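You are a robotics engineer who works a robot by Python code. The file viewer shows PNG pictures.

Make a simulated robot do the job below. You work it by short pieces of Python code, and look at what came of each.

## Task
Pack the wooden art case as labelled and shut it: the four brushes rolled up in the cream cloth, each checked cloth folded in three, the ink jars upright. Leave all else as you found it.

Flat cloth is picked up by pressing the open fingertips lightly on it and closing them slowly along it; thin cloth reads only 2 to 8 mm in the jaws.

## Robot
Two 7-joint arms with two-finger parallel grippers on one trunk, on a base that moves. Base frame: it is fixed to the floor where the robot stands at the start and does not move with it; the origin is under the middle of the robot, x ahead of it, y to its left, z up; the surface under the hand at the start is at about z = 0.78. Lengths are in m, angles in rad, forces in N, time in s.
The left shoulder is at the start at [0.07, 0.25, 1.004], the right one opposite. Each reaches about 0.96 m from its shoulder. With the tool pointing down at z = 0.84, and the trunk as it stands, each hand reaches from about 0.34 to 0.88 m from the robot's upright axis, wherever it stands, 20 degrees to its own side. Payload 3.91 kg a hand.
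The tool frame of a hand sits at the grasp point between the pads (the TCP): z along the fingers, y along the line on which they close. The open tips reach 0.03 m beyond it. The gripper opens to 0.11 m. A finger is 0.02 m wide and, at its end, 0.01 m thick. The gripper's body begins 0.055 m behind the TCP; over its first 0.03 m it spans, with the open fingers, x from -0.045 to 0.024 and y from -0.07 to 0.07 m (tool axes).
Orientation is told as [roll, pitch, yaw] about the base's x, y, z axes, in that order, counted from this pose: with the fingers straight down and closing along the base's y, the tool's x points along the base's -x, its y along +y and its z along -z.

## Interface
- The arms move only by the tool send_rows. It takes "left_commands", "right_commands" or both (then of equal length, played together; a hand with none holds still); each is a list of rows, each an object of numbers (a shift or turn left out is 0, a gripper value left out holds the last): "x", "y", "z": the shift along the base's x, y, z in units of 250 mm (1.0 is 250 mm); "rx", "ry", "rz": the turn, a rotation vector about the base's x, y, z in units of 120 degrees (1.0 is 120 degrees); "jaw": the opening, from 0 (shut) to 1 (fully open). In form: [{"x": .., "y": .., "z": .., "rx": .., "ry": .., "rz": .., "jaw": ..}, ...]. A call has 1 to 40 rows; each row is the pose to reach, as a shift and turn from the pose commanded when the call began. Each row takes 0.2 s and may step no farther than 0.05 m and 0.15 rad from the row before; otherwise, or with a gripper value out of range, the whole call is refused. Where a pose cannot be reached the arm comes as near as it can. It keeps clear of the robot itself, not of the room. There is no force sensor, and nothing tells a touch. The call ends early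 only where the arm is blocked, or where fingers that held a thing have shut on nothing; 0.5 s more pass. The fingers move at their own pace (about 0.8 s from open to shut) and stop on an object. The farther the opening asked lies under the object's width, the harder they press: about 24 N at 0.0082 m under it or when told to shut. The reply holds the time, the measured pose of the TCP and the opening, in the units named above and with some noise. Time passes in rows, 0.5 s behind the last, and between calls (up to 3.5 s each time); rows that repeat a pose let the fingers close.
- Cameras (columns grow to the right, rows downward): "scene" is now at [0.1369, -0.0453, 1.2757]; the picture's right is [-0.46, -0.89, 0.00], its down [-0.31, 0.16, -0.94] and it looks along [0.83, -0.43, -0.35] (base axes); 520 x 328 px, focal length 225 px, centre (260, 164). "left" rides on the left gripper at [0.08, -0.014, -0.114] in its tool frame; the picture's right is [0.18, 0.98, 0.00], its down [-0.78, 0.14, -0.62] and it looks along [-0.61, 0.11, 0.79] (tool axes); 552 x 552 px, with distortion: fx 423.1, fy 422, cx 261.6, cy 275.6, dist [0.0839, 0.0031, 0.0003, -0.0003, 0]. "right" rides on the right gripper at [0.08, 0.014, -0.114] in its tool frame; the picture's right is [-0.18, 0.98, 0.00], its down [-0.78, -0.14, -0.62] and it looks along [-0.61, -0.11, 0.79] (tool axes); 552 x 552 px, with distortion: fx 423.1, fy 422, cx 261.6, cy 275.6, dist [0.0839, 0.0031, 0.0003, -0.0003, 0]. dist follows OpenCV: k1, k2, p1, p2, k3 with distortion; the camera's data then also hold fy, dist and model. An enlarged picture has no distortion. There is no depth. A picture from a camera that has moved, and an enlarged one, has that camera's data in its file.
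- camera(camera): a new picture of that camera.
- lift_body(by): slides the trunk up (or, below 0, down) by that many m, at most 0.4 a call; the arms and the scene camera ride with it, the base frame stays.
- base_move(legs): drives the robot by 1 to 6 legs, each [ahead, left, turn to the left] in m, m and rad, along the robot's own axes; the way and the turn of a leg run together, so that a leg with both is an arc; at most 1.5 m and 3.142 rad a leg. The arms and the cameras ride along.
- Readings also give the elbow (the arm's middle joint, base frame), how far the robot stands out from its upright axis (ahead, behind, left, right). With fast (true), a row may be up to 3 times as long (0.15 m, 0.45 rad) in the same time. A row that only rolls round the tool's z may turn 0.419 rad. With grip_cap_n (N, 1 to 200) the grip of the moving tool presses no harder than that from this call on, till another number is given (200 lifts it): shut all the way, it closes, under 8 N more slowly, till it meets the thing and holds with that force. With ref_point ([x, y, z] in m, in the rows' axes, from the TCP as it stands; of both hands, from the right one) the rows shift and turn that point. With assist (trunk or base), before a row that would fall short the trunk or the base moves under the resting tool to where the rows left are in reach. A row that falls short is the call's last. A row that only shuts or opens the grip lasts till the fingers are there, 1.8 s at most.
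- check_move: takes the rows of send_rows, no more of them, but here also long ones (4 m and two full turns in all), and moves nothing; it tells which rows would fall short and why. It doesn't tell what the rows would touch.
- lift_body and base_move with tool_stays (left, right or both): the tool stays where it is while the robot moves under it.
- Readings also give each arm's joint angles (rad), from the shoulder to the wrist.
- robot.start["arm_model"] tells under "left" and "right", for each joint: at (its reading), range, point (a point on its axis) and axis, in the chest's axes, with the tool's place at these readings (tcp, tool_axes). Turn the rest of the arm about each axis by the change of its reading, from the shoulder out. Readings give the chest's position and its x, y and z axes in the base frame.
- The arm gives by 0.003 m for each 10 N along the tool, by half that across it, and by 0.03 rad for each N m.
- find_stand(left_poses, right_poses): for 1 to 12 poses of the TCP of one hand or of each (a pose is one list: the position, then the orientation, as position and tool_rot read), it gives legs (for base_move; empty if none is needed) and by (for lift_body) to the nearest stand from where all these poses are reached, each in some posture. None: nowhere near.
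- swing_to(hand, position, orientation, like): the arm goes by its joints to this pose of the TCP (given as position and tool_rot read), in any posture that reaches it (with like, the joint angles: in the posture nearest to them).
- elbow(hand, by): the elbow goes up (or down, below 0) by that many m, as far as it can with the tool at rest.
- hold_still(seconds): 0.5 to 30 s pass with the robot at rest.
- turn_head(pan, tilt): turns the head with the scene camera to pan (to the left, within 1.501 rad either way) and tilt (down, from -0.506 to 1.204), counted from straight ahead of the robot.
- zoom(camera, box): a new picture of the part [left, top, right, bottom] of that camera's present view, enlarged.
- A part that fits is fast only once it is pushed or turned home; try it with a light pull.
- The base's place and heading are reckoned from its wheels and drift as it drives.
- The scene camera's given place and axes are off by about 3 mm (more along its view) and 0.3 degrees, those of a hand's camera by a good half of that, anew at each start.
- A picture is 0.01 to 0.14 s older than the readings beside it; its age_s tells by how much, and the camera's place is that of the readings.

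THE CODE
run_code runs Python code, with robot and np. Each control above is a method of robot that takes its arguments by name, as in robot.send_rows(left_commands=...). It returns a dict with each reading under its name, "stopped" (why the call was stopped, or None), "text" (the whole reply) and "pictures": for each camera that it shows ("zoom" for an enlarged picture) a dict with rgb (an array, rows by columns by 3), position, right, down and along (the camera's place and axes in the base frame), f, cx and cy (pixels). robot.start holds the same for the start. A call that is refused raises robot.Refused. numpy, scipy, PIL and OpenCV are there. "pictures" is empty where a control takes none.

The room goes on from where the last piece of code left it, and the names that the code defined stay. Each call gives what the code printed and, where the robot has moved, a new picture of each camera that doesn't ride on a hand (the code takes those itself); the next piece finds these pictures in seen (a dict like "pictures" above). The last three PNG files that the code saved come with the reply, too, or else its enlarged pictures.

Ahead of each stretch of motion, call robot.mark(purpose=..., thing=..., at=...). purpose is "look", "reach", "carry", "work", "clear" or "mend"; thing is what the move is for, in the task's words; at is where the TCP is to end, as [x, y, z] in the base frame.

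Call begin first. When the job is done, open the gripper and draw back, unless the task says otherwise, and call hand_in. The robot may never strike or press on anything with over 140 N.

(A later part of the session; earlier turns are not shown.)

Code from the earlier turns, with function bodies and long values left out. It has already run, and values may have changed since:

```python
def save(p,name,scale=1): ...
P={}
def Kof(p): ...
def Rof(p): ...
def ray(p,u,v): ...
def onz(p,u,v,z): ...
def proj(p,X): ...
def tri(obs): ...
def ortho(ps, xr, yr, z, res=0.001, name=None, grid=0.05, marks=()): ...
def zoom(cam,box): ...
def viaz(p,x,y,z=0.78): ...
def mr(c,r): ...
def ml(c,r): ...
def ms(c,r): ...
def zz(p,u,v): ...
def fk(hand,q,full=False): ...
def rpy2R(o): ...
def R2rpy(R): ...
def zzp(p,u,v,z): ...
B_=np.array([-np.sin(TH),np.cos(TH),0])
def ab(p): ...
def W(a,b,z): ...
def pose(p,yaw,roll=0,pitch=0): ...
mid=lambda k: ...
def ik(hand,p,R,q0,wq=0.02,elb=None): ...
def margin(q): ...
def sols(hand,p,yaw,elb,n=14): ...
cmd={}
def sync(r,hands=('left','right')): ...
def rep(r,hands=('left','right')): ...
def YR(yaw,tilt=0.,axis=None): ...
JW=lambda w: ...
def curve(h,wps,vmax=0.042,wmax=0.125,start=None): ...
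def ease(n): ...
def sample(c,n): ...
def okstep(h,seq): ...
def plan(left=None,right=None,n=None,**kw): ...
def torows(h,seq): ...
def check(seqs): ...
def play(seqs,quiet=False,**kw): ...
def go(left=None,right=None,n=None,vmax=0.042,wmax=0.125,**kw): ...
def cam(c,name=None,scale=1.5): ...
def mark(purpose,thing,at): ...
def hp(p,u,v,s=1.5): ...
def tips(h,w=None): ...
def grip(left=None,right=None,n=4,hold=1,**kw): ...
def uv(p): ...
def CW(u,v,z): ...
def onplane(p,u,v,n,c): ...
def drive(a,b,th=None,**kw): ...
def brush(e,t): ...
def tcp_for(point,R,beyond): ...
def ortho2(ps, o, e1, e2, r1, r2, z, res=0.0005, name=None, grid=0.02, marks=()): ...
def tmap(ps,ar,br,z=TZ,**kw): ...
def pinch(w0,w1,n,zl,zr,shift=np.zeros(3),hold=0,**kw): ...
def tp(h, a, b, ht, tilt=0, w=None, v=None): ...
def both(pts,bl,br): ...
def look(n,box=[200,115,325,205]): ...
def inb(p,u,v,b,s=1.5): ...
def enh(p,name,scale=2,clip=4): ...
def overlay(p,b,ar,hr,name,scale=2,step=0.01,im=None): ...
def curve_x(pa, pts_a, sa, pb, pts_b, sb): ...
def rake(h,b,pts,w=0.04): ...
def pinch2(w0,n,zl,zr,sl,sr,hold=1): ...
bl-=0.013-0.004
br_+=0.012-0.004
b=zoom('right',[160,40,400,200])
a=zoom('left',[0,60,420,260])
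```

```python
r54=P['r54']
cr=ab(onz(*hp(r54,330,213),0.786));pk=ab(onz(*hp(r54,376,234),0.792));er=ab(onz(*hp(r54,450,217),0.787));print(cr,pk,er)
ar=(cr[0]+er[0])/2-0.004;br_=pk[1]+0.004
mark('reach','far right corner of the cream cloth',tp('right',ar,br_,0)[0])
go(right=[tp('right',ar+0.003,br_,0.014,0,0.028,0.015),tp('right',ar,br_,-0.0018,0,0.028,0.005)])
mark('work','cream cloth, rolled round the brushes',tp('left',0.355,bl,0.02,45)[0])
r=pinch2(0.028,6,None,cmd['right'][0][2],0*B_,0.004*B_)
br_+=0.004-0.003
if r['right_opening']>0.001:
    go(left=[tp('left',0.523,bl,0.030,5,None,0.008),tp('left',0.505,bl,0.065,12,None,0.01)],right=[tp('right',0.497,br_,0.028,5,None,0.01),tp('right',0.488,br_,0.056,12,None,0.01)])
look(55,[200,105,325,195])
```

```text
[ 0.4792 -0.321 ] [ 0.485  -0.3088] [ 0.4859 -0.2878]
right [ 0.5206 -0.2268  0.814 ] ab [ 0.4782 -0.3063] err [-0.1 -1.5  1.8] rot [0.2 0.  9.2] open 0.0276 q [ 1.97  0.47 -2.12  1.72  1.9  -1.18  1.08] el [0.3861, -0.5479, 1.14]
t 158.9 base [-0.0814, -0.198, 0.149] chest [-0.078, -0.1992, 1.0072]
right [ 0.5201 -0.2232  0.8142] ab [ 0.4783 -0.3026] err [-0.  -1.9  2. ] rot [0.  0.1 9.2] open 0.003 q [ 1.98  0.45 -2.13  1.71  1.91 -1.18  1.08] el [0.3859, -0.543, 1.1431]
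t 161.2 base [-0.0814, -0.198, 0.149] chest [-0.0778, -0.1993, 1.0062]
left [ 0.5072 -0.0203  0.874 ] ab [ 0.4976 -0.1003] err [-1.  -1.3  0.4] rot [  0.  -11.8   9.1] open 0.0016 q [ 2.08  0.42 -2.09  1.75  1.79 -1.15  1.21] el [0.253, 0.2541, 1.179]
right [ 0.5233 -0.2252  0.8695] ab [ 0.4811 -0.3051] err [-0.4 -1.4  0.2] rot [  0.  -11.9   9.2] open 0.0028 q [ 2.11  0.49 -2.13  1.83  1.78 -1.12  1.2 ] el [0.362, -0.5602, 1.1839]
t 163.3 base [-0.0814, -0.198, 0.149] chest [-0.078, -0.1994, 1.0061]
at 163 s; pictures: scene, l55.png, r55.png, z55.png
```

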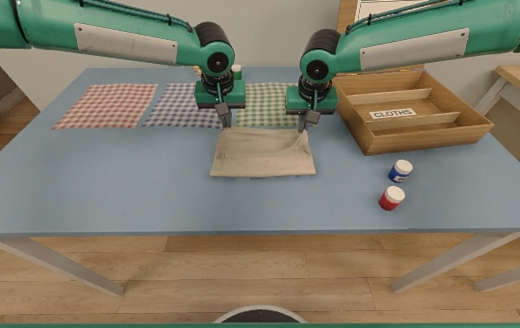

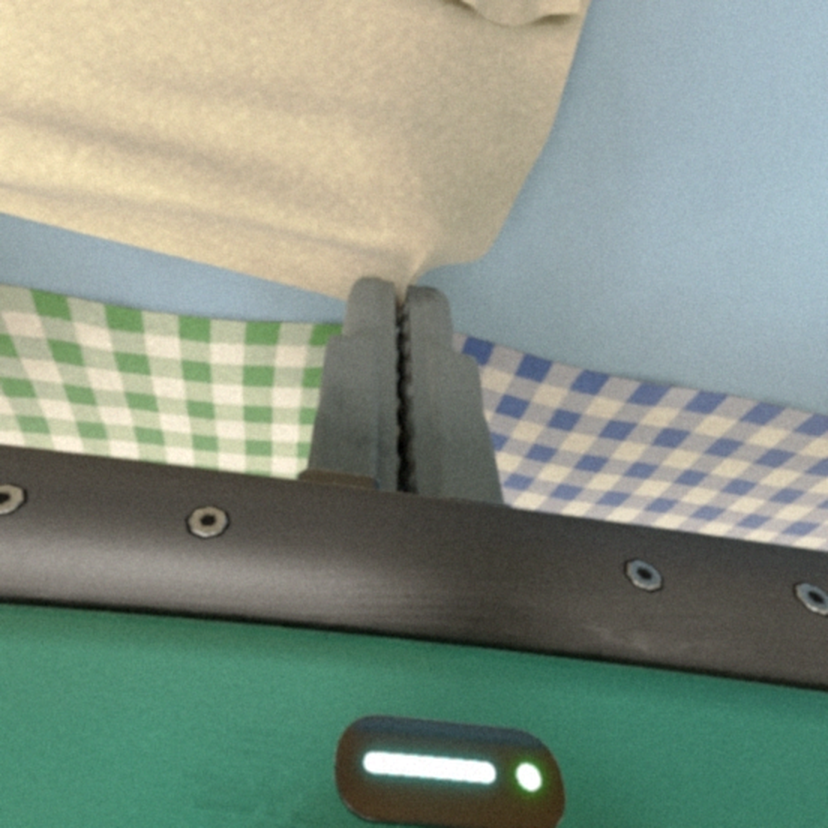

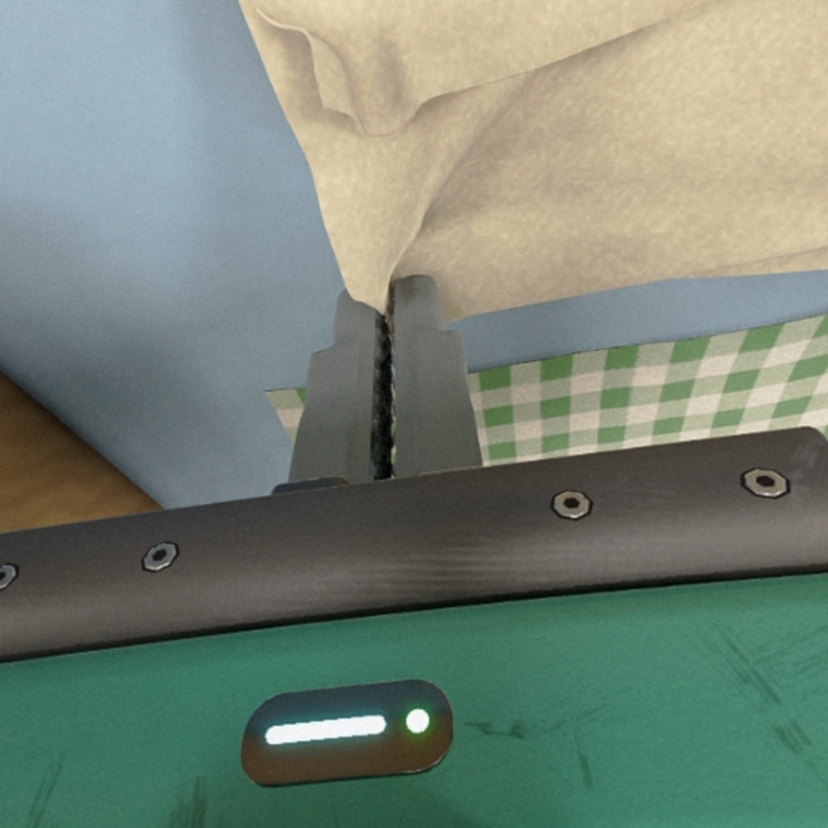

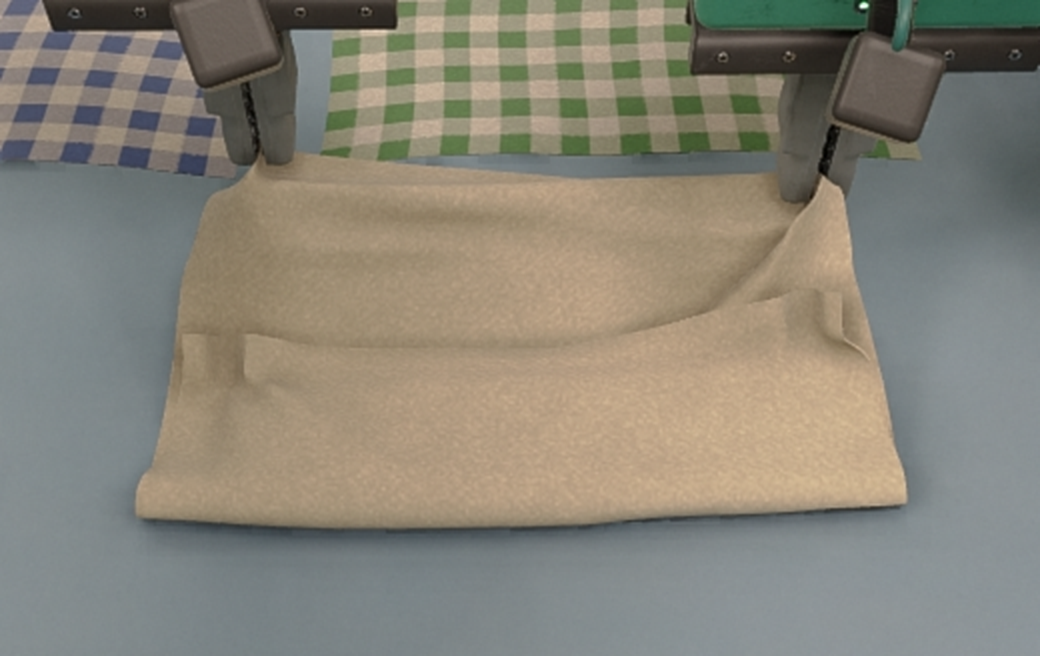

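```python
L=[tp('left',a_,bl,h_,t_,None,0.011) for a_,h_,t_ in ((0.470,0.092,18),(0.432,0.106,25),(0.392,0.090,32),(0.364,0.055,38))]
Rr=[tp('right',a_,br_,h_,t_,None,0.0095) for a_,h_,t_ in ((0.461,0.076,18),(0.429,0.088,25),(0.397,0.075,32),(0.373,0.050,38))]
full=plan(left=L+[tp('left',0.350,bl,0.018,40)],right=Rr+[tp('right',0.362,br_,0.024,40)]);c=check(full)
if 'every row' in c['text']:
    go(left=L,right=Rr);look(56,[200,115,325,205])
```

```text
19 rows: every row is in reach
left [ 0.3565 -0.044   0.8582] ab [ 0.3451 -0.0998] err [-0.4 -0.8  0.3] rot [ -0.3 -37.9   9.2] open 0.0016 q [ 2.23  0.38 -2.18  2.42  1.08 -1.18  2.14] el [0.2311, 0.2359, 1.229]
right [ 0.3981 -0.2455  0.8571] ab [ 0.3543 -0.3054] err [-0.  -1.6 -0.5] rot [  0.1 -37.8   9.1] open 0.0028 q [ 2.22  0.5  -2.22  2.43  1.04 -1.17  2.04] el [0.342, -0.5661, 1.2151]
t 167.2 base [-0.0814, -0.198, 0.149] chest [-0.0783, -0.1994, 1.0067]
at 167 s; pictures: scene, l56.png, r56.png, z56.png
```

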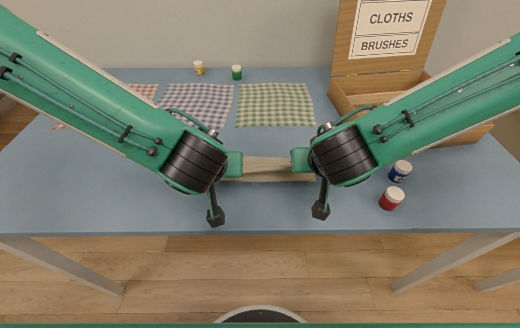

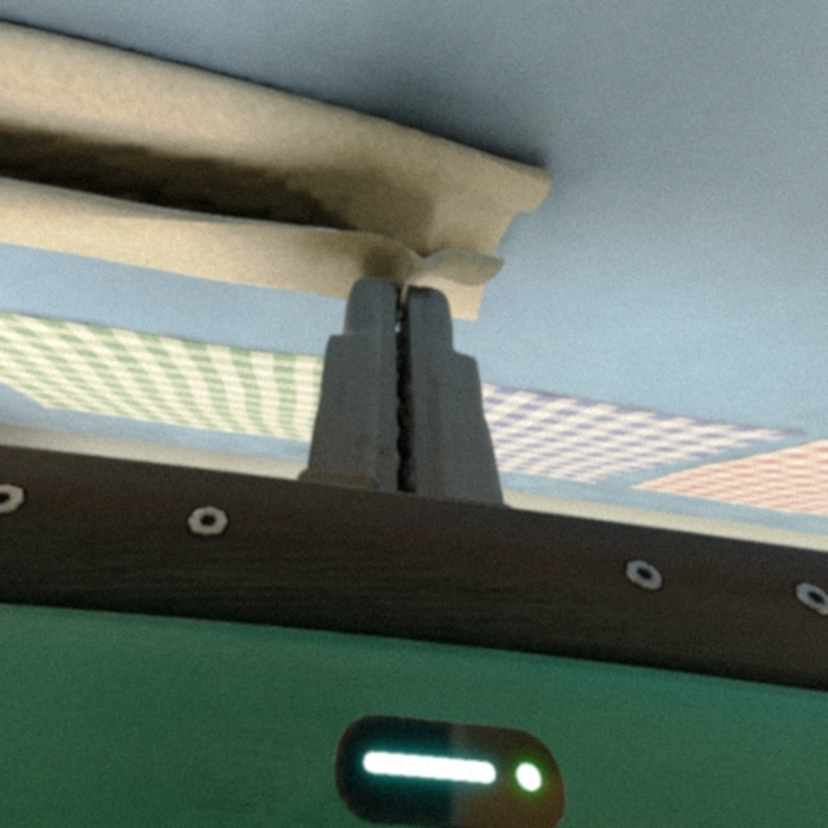

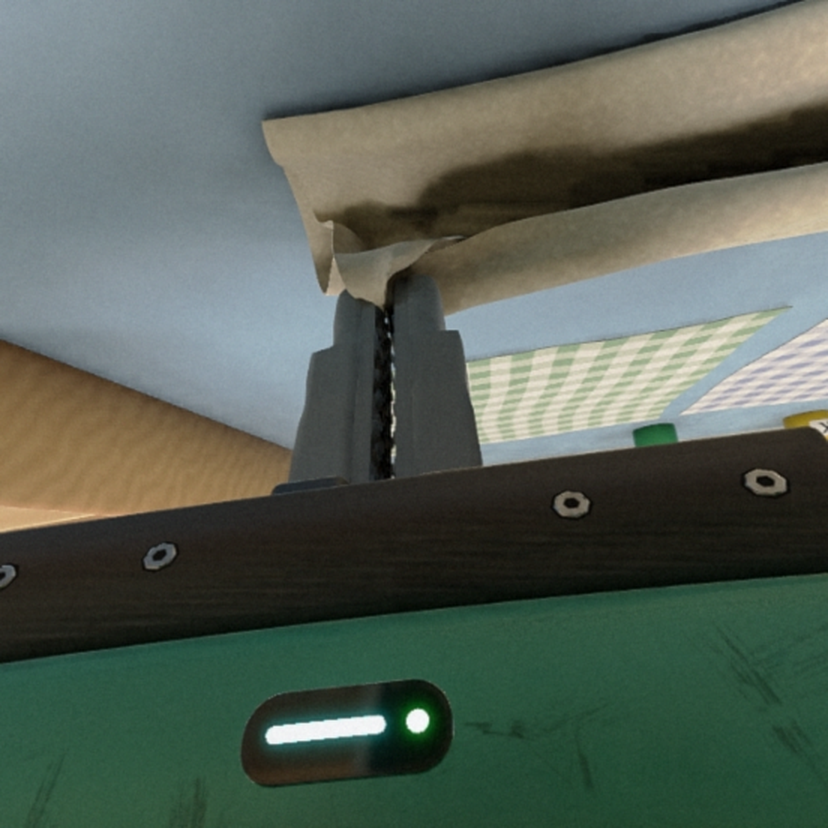

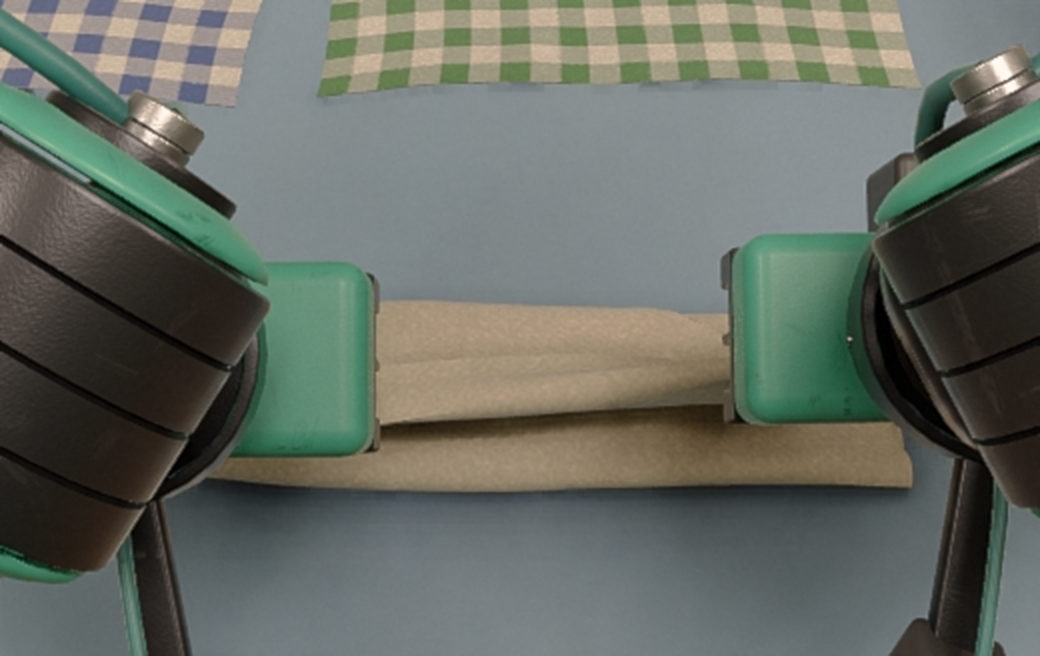

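```python
L=[tp('left',0.351,bl+0.004,0.032,40,None,0.007),tp('left',0.343,bl+0.010,0.016,40,None,0.006)]
Rr=[tp('right',0.362,br_-0.002,0.032,40,None,0.006),tp('right',0.353,br_-0.005,0.018,40,None,0.005)]
sq=plan(left=L,right=Rr);c=check(sq)
if 'every row' in c['text']:
    play(sq);look(57,[200,125,325,215])
```

```text
9 rows: every row is in reach
left [ 0.3333 -0.0402  0.8189] ab [ 0.3227 -0.0924] err [-0.4 -3.4  0.6] rot [ -0.6 -40.    9.4] open 0.0018 q [ 2.13  0.34 -2.24  2.48  0.9  -1.27  2.31] el [0.258, 0.2239, 1.2]
right [ 0.3771 -0.2516  0.825 ] ab [ 0.3326 -0.3081] err [-1.3  0.5  0. ] rot [  0.4 -39.8   9.2] open 0.003 q [ 2.14  0.46 -2.26  2.5   0.87 -1.24  2.19] el [0.361, -0.5509, 1.1919]
t 169.5 base [-0.0814, -0.198, 0.149] chest [-0.0785, -0.1997, 1.0069]
at 169 s; pictures: scene, l57.png, r57.png, z57.png
```

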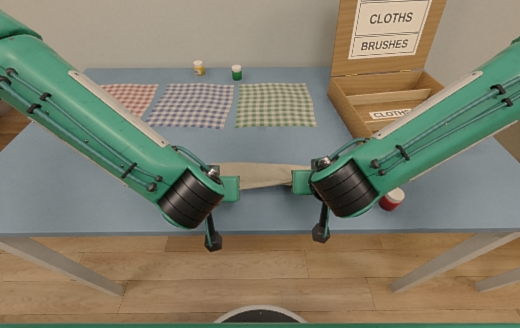

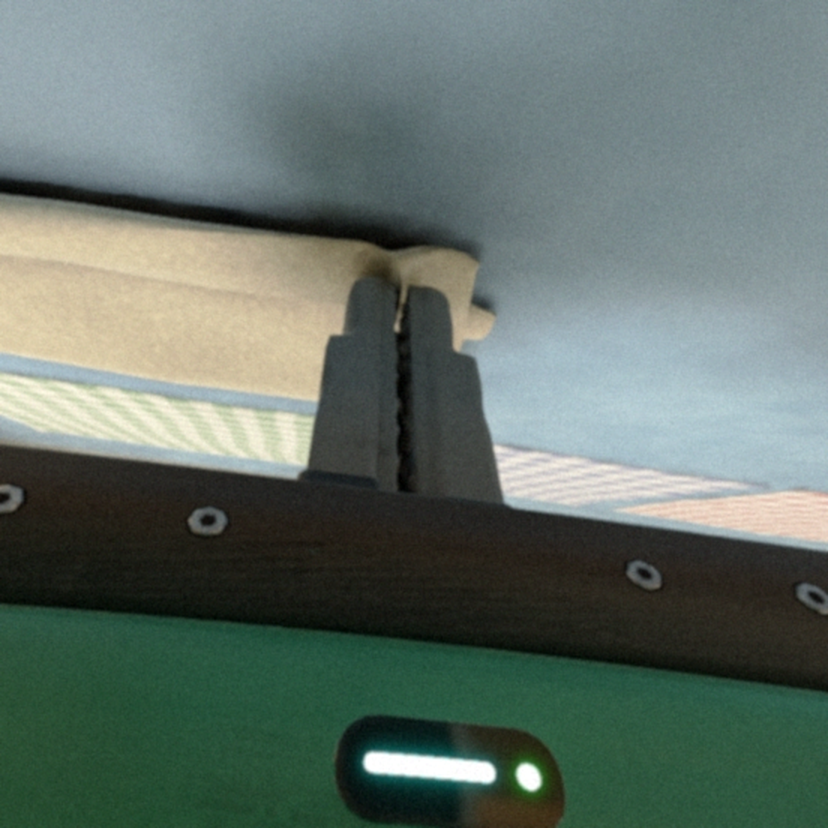

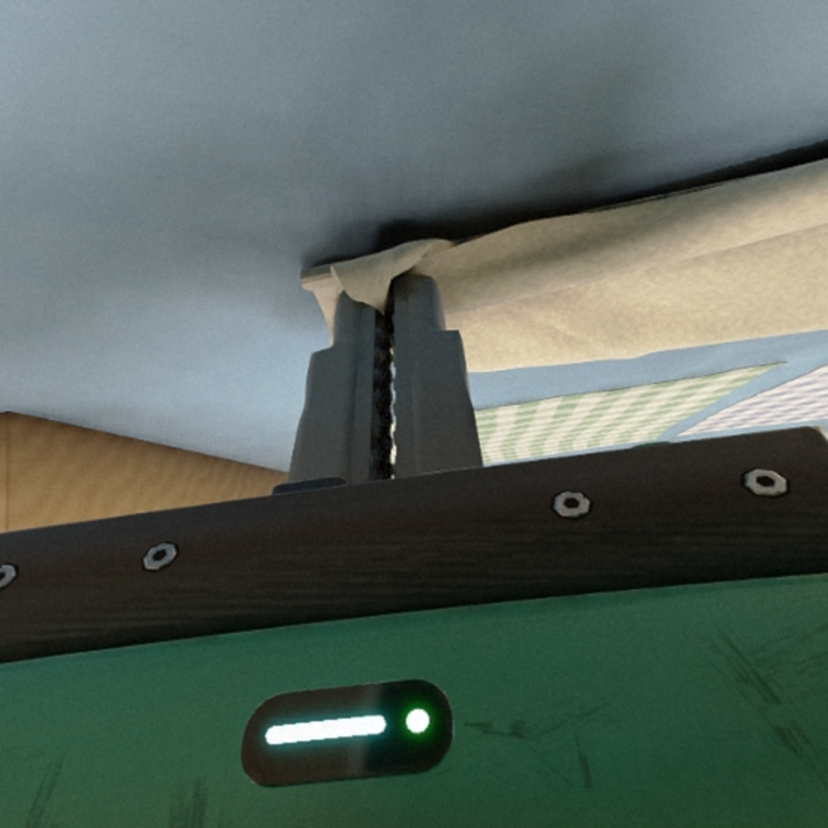

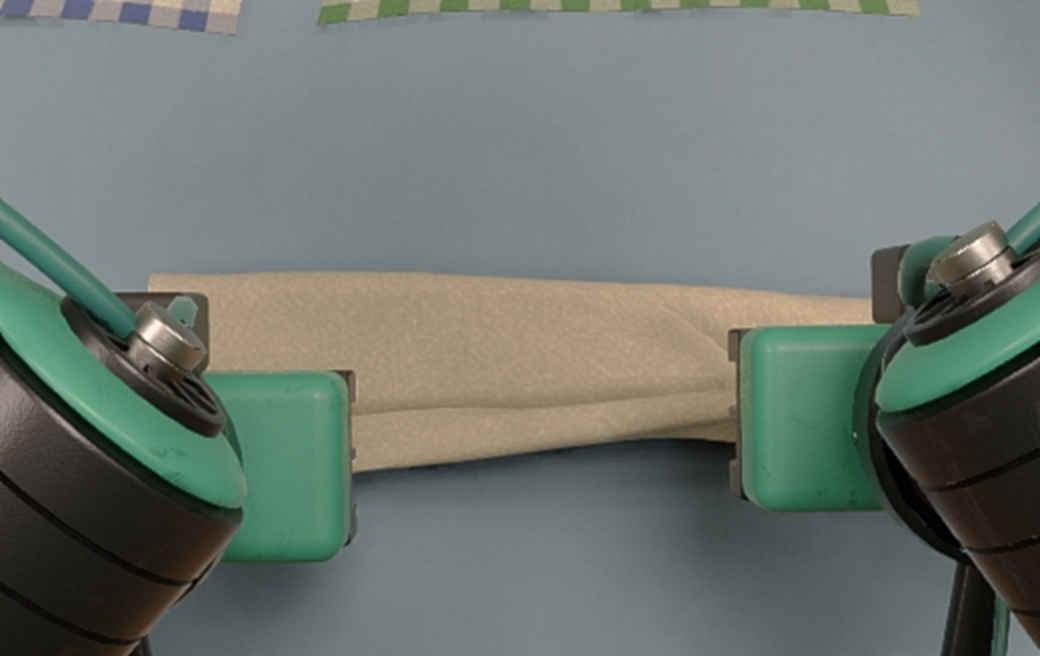

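```python
L=[tp('left',0.333,bl+0.009,0.020,32,None,0.006),tp('left',0.318,bl+0.009,0.018,24,None,0.006)]
Rr=[tp('right',0.342,br_-0.004,0.022,32,None,0.006),tp('right',0.326,br_-0.004,0.019,24,None,0.006)]
sq=plan(left=L,right=Rr);c=check(sq)
if 'every row' in c['text']:
    play(sq);look(58,[200,135,325,225])
```

```text
5 rows: every row is in reach
left [ 0.3163 -0.044   0.8247] ab [ 0.3054 -0.0935] err [ 0.1 -3.4 -0. ] rot [ -0.2 -24.    9.4] open 0.0018 q [ 2.18  0.41 -2.18  2.42  1.27 -1.09  2.05] el [0.2371, 0.247, 1.213]
right [ 0.3576 -0.2545  0.8296] ab [ 0.3128 -0.3079] err [-0.9 -0.2 -0.8] rot [  0.3 -24.1   9. ] open 0.003 q [ 2.21  0.5  -2.22  2.44  1.25 -1.08  1.95] el [0.3439, -0.5689, 1.2112]
t 170.9 base [-0.0814, -0.198, 0.149] chest [-0.0784, -0.1999, 1.0074]
at 171 s; pictures: scene, l58.png, r58.png, z58.png
```

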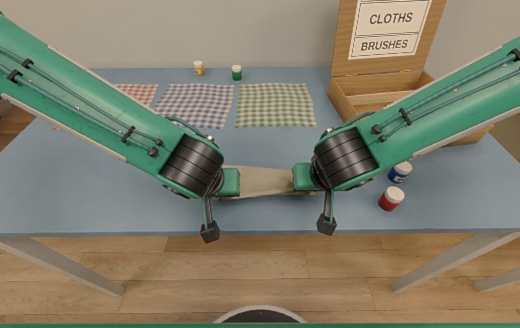

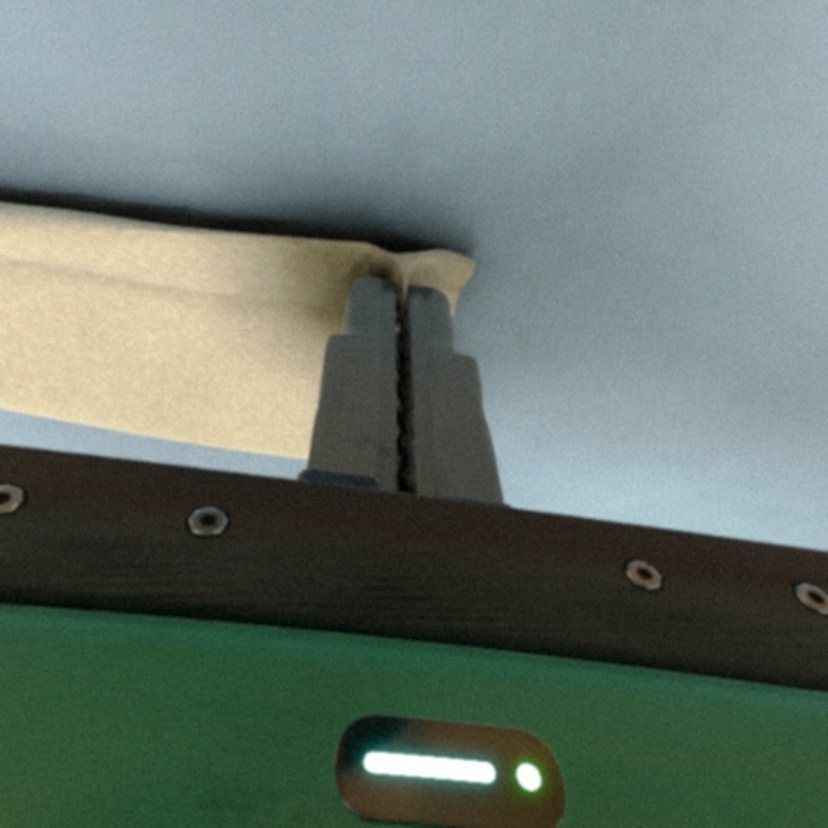

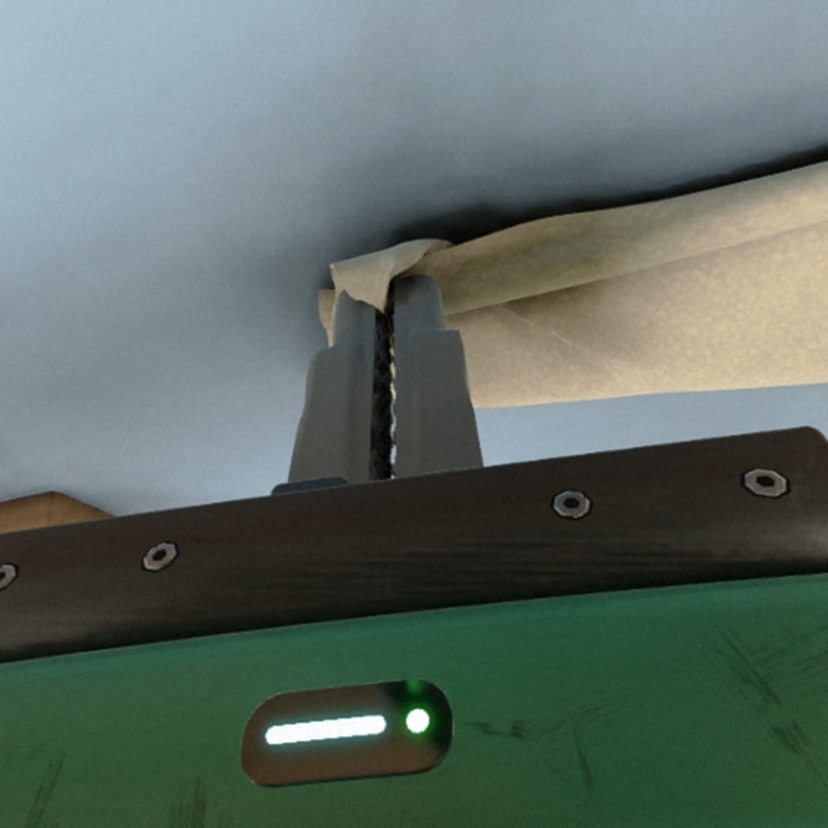

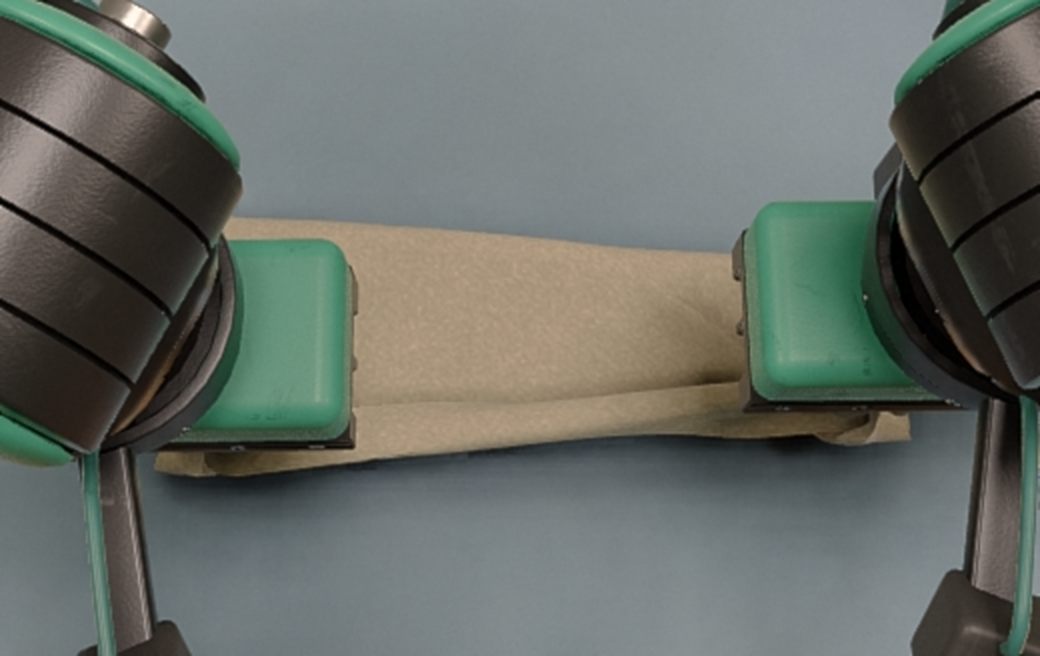

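```python
bl+=0.008;br_-=0.003
for th_ in (45,60,75):
    L=[tp('left',0.328,bl,0.034,th_)];Rr=[tp('right',0.334,br_,0.034,th_)]
    check(plan(left=L,right=Rr))
    print(robot.find_stand(left_poses=[[*map(float,L[0][0]),*map(float,R2rpy(L[0][1]))],[*map(float,cmd['left'][0]),*map(float,R2rpy(cmd['left'][1]))]],right_poses=[[*map(float,Rr[0][0]),*map(float,R2rpy(Rr[0][1]))],[*map(float,cmd['right'][0]),*map(float,R2rpy(cmd['right'][1]))]])['text'])
```

```text
4 rows: left hand would fall short: row 3, 4 (row 3: joint 4 at its end (1 is at the shoulder); short by 0.002 m and 0.052 rad; the last pose is in reach with the trunk moved by 0.05 m; with assist the robot looks for a place from which the rows are in reach)
right hand would fall short: row 3, 4 (row 3: joint 4 at its end (1 is at the shoulder); short by 0.003 m and 0.122 rad; the last pose is in reach with the trunk moved by 0.1 m; with assist the robot looks for a place from which the rows are in reach)
legs: []
by: 0.1
7 rows: left hand would fall short: row 4, 5, 6, 7 (row 4: joint 4 at its end (1 is at the shoulder); short by 0.003 m and 0.122 rad; the last pose is in reach with the trunk moved by 0.1 m; with assist the robot looks for a place from which the rows are in reach)
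right hand would fall short: row 3, 4, 5, 6, 7 (row 3: joint 4 at its end (1 is at the shoulder); short by 0.002 m and 0.07 rad; the last pose is in reach with the trunk moved by 0.1 m; with assist the robot looks for a place from which the rows are in reach)
legs: []
by: 0.1
9 rows: left hand would fall short: row 4, 5, 6, 7, 8, 9 (row 4: joint 4 at its end (1 is at the shoulder); short by 0.003 m and 0.14 rad; the last pose is in reach with the trunk moved by 0.05 m; with assist the robot looks for a place from which the rows are in reach)
right hand would fall short: row 3, 4, 5, 6, 7, 8, 9 (row 3: joint 4 at its end (1 is at the shoulder); short by 0.002 m and 0.087 rad; the last pose is in reach with the trunk moved by 0.1 m; with assist the robot looks for a place from which the rows are in reach)
legs: []
by: 0.1
at 171 s; pictures: scene
```

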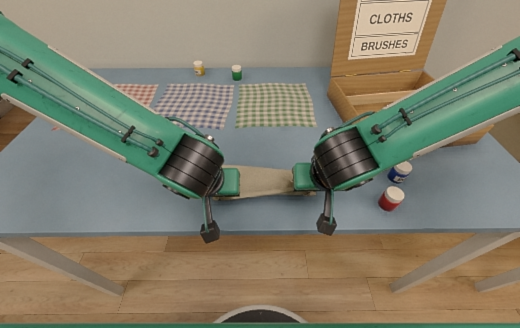

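```python
mark('work','cream cloth, rolled round the brushes',tp('left',0.322,bl,0.034,72)[0])
r=robot.lift_body(by=0.11,tool_stays='both');sync(r);rep(r)
bl=ab(cmd['left'][0])[1]+0.0005;br_=ab(cmd['right'][0])[1]-0.0005
L=[tp('left',0.321,bl,0.028,48,None,0.01),tp('left',0.322,bl,0.034,72,None,0.01)];Rr=[tp('right',0.329,br_,0.028,48,None,0.01),tp('right',0.330,br_,0.034,72,None,0.01)]
sq=plan(left=L,right=Rr);c=check(sq)
if 'every row' in c['text']:
    play(sq);look(59,[205,165,320,245])
```

```text
left [ 0.3157 -0.044   0.8247] ab [ 0.3048 -0.0934] err [0. 0. 0.] rot [ -0.2 -24.1   9.3] open 0.0018 q [ 1.92  0.32 -2.32  2.37  0.92 -1.12  2.24] el [0.2929, 0.2251, 1.235]
right [ 0.3574 -0.2545  0.8295] ab [ 0.3127 -0.3078] err [0. 0. 0.] rot [  0.2 -23.9   9.3] open 0.003 q [ 1.94  0.43 -2.34  2.38  0.9  -1.09  2.13] el [0.3941, -0.535, 1.2339]
t 173.0 base [-0.0814, -0.198, 0.149] chest [-0.0781, -0.1995, 1.1143]
8 rows: every row is in reach
left [ 0.3045 -0.0455  0.8237] ab [ 0.2935 -0.0931] err [ 0.  -0.2  1.1] rot [  0.3 -71.9   8.3] open 0.0018 q [ 0.6   0.6  -1.59  2.4  -0.68 -1.75  1.44] el [0.1068, 0.295, 0.836]
right [ 0.346  -0.2571  0.828 ] ab [ 0.301  -0.3086] err [-0.4 -0.4  0.7] rot [  0.7 -72.    8.6] open 0.003 q [ 1.22  0.53 -2.19  2.43 -0.36 -1.97  1.98] el [0.3778, -0.5731, 0.986]
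t 177.5 base [-0.0813, -0.1981, 0.149] chest [-0.0792, -0.2004, 1.1171]
at 178 s; pictures: scene, l59.png, r59.png, z59.png
```

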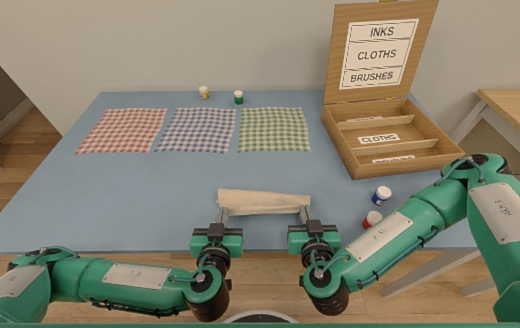

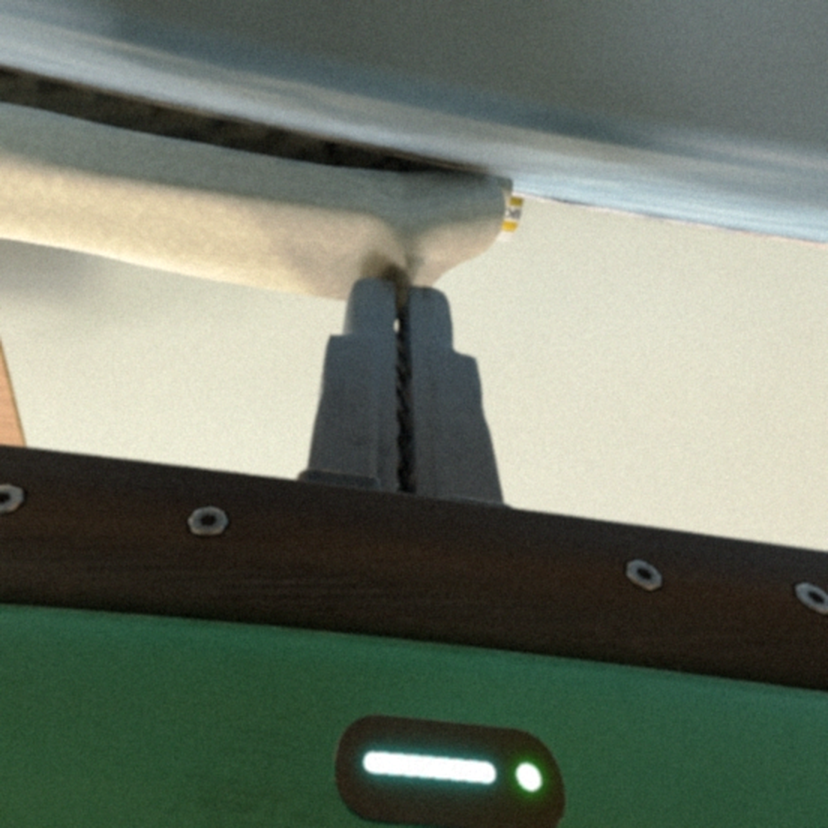

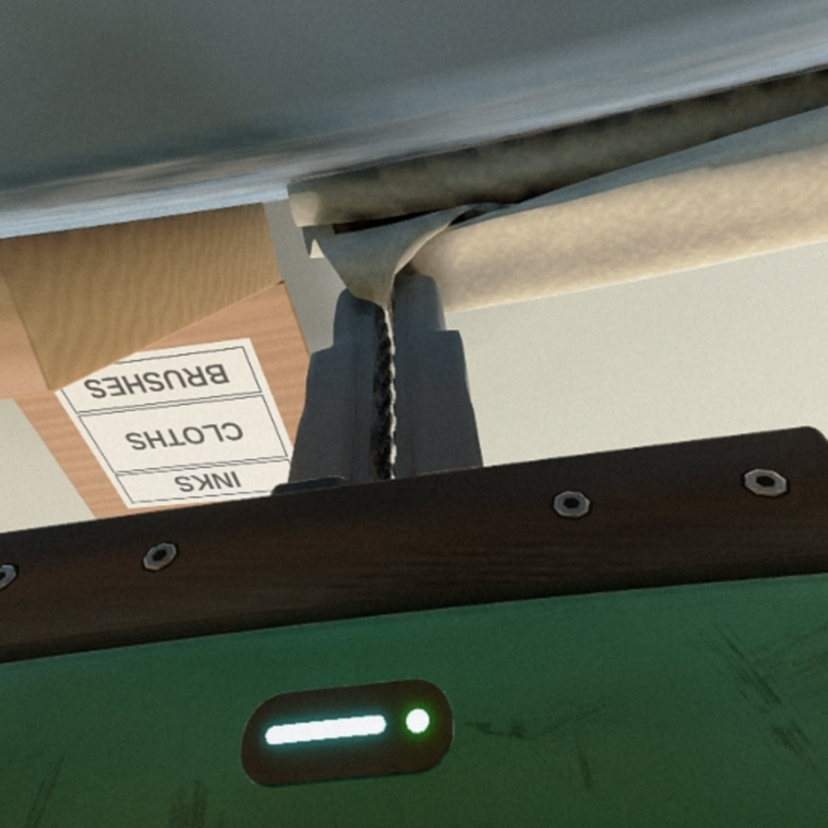

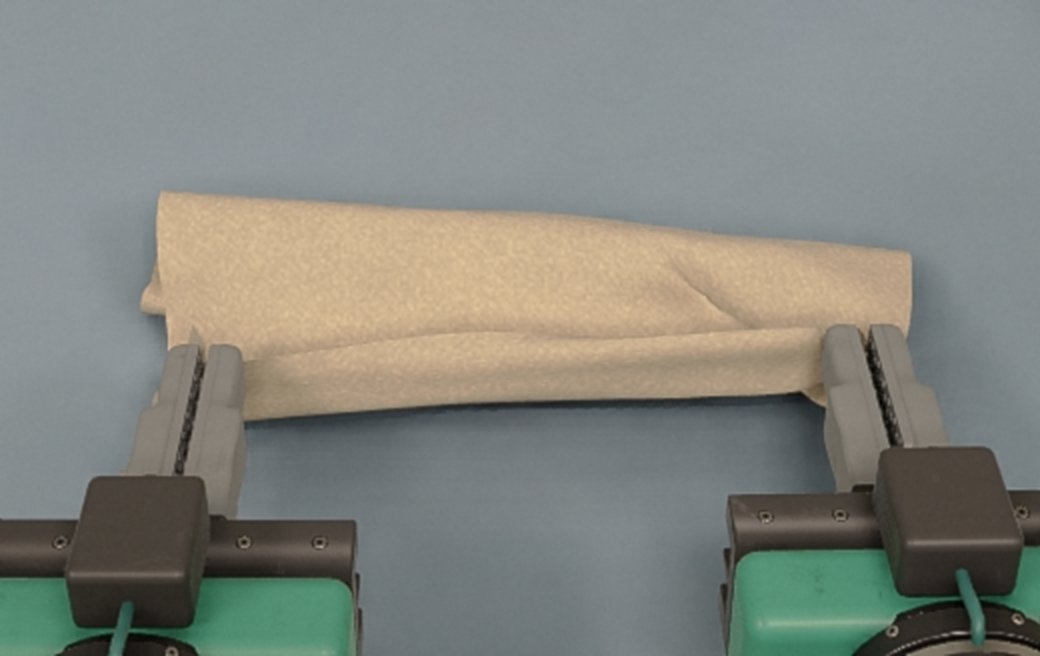

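```python
for th_ in (80,76,72):
    L=[tp('left',0.331,bl+0.001,0.060,th_,None,0.008)];Rr=[tp('right',0.338,br_-0.001,0.056,th_,None,0.008)]
    sq=plan(left=L,right=Rr);c=check(sq)
    if 'every row' in c['text']: break
if 'every row' in c['text']:
    play(sq);look(60,[205,165,320,245])
```

```text
4 rows: every row is in reach
left [ 0.312  -0.0427  0.8447] ab [ 0.3013 -0.0915] err [-0.2  0.4  0.2] rot [ -2.1 -79.8  10.5] open 0.0018 q [ 0.62  0.61 -1.61  2.39 -0.81 -1.73  1.45] el [0.1109, 0.298, 0.8402]
right [ 0.3534 -0.2562  0.8454] ab [ 0.3084 -0.3089] err [-0.1  0.4  0.2] rot [  1.3 -79.7   8.2] open 0.003 q [ 1.15  0.57 -2.13  2.41 -0.56 -1.96  1.86] el [0.3629, -0.5888, 0.966]
t 178.9 base [-0.0814, -0.198, 0.149] chest [-0.079, -0.1994, 1.1162]
at 179 s; pictures: scene, l60.png, r60.png, z60.png
```

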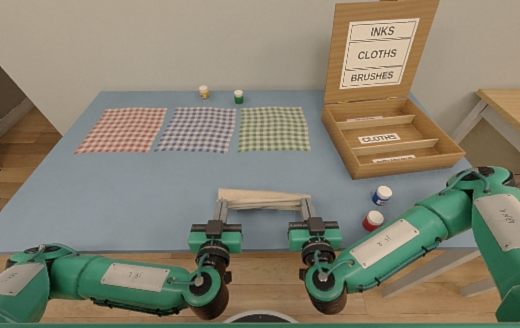

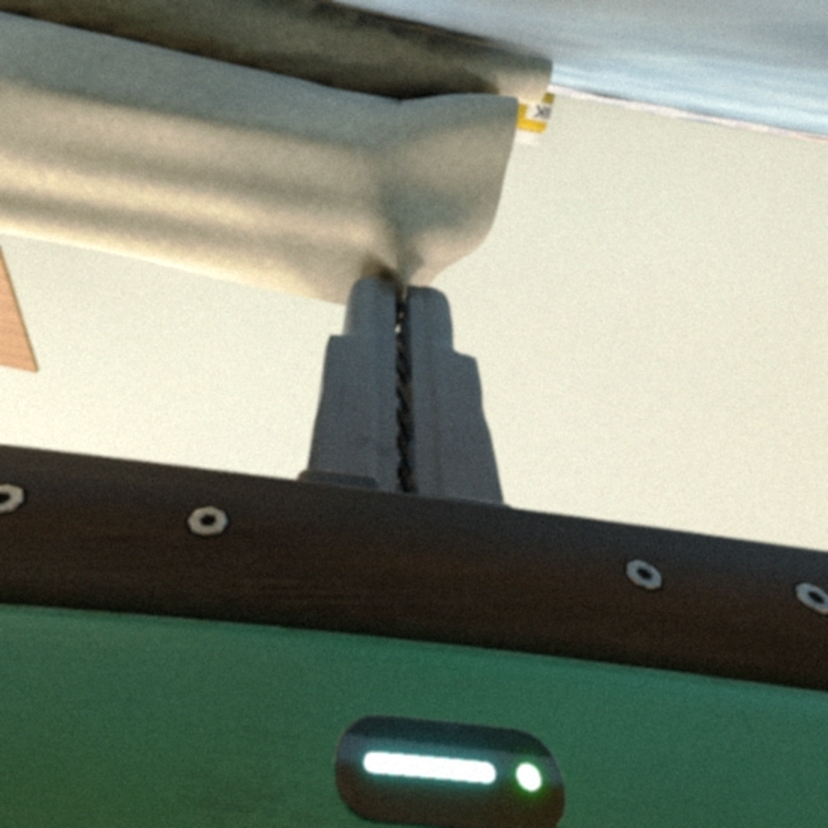

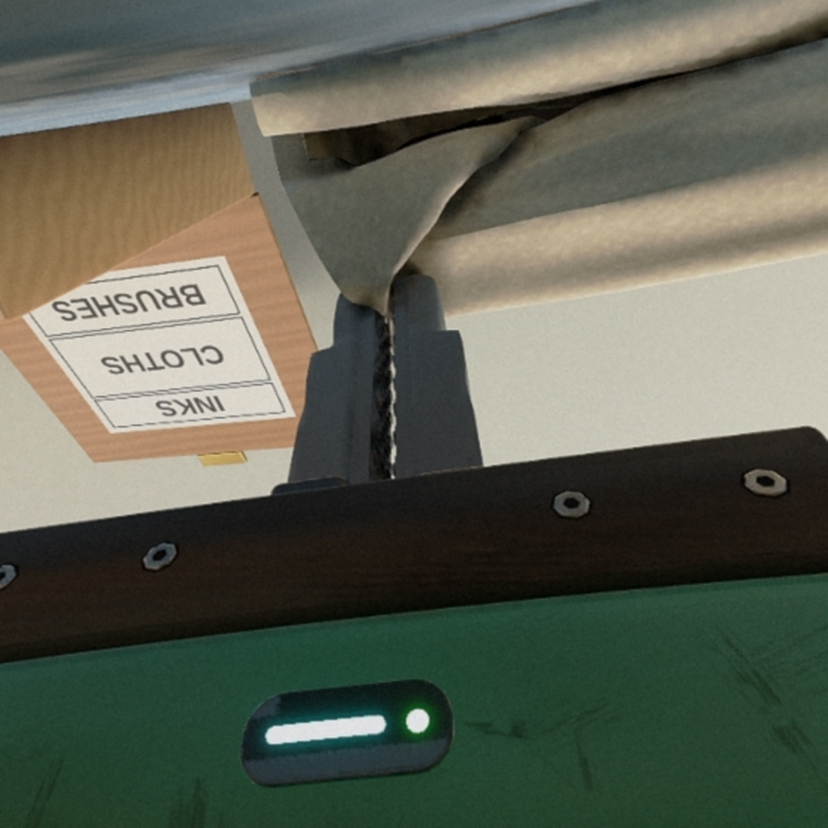

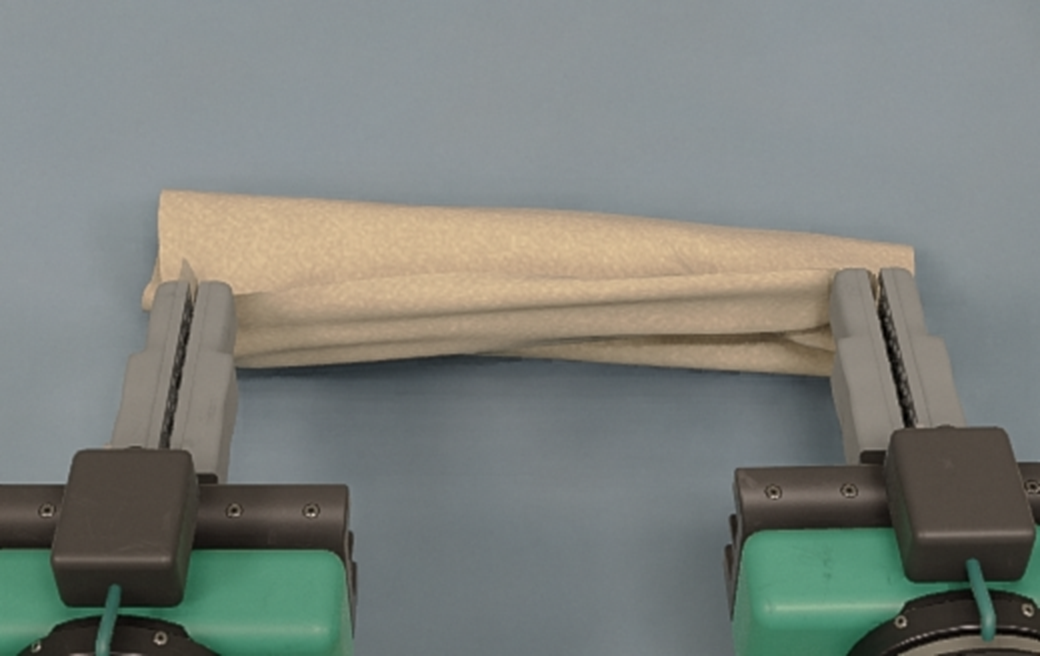

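```python
look(61)
s=cam('scene','s61')
```

```text
at 179 s; pictures: r61.png, z61.png, s61.png
```

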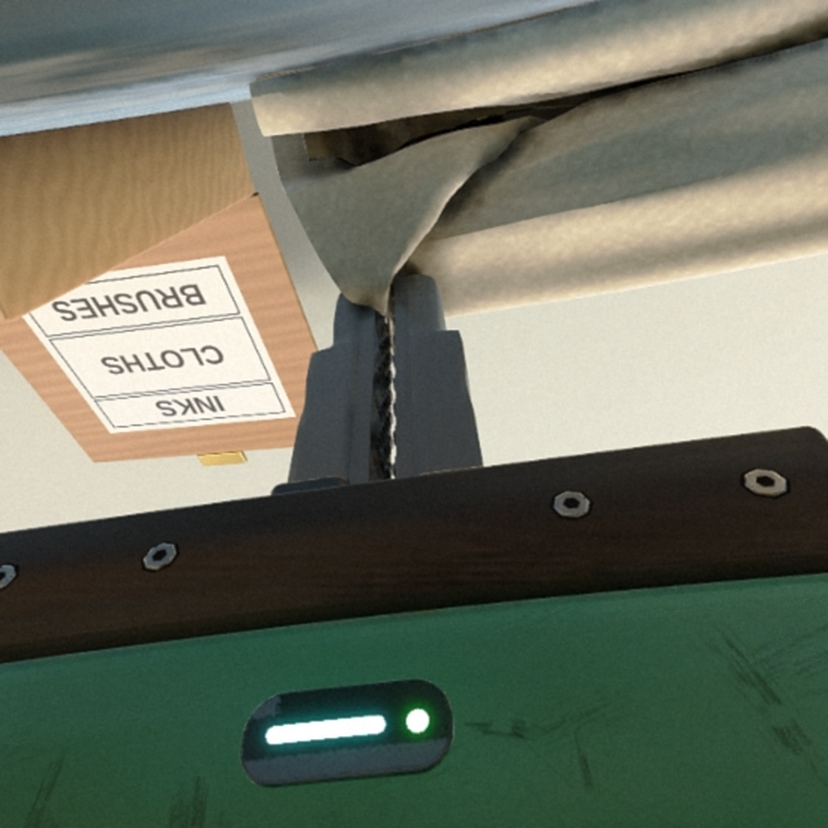

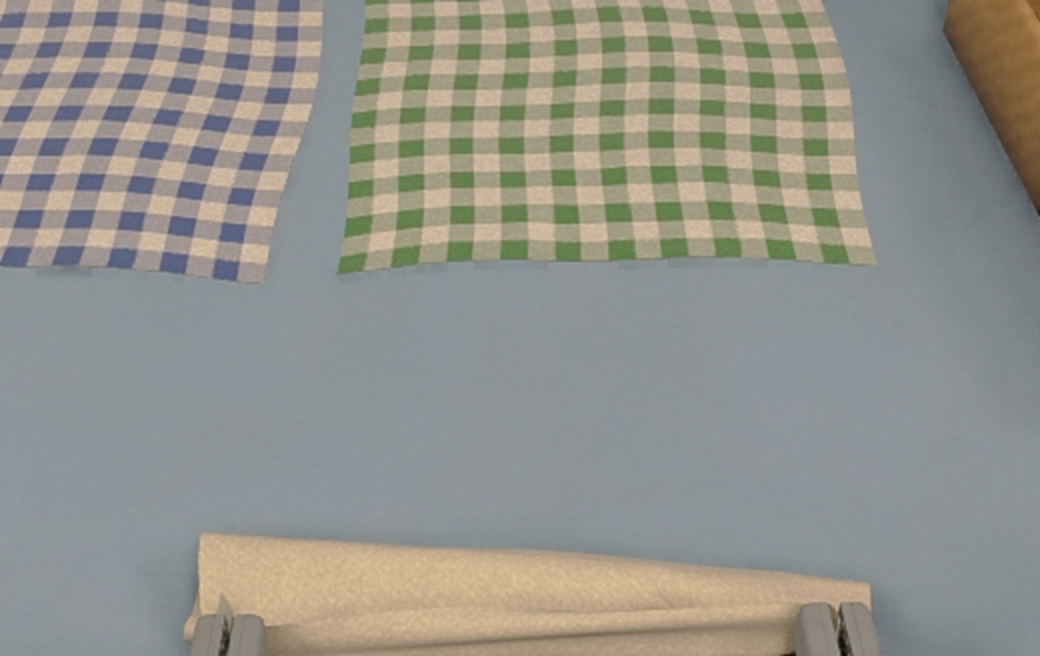

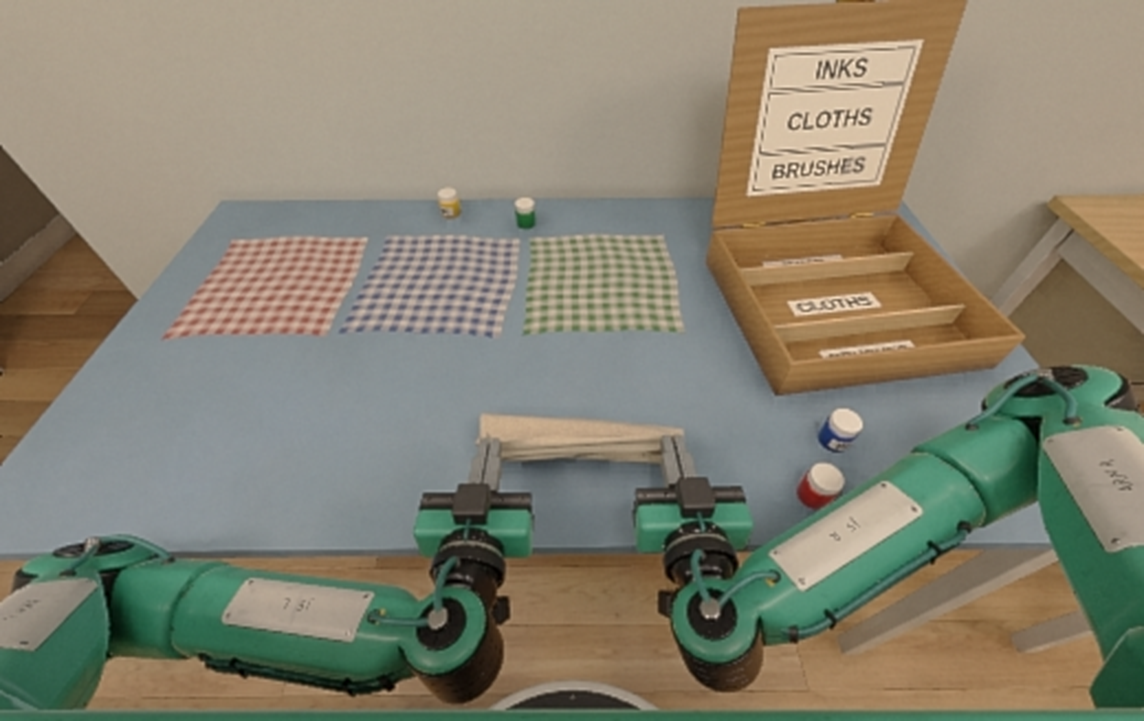

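View /tmp/l61.png

```text
The path /tmp/l61.png does not exist. Please provide a valid path.
```

```python
import os
print(os.getcwd())
from PIL import Image
for n in ['l61','r61']:
    im=Image.fromarray(P[n]['rgb'][::-1,::-1].copy()).resize((1104,1104),Image.LANCZOS).crop((0,500,1104,1104))
    im.save(n+'u.png')
a=zoom('scene',[200,175,325,235]);P['z61b']=a;save(a,'z61b.png',2)
```

```text
/workdir/runs/start0
at 179 s; pictures: l61u.png, r61u.png, z61b.png
```

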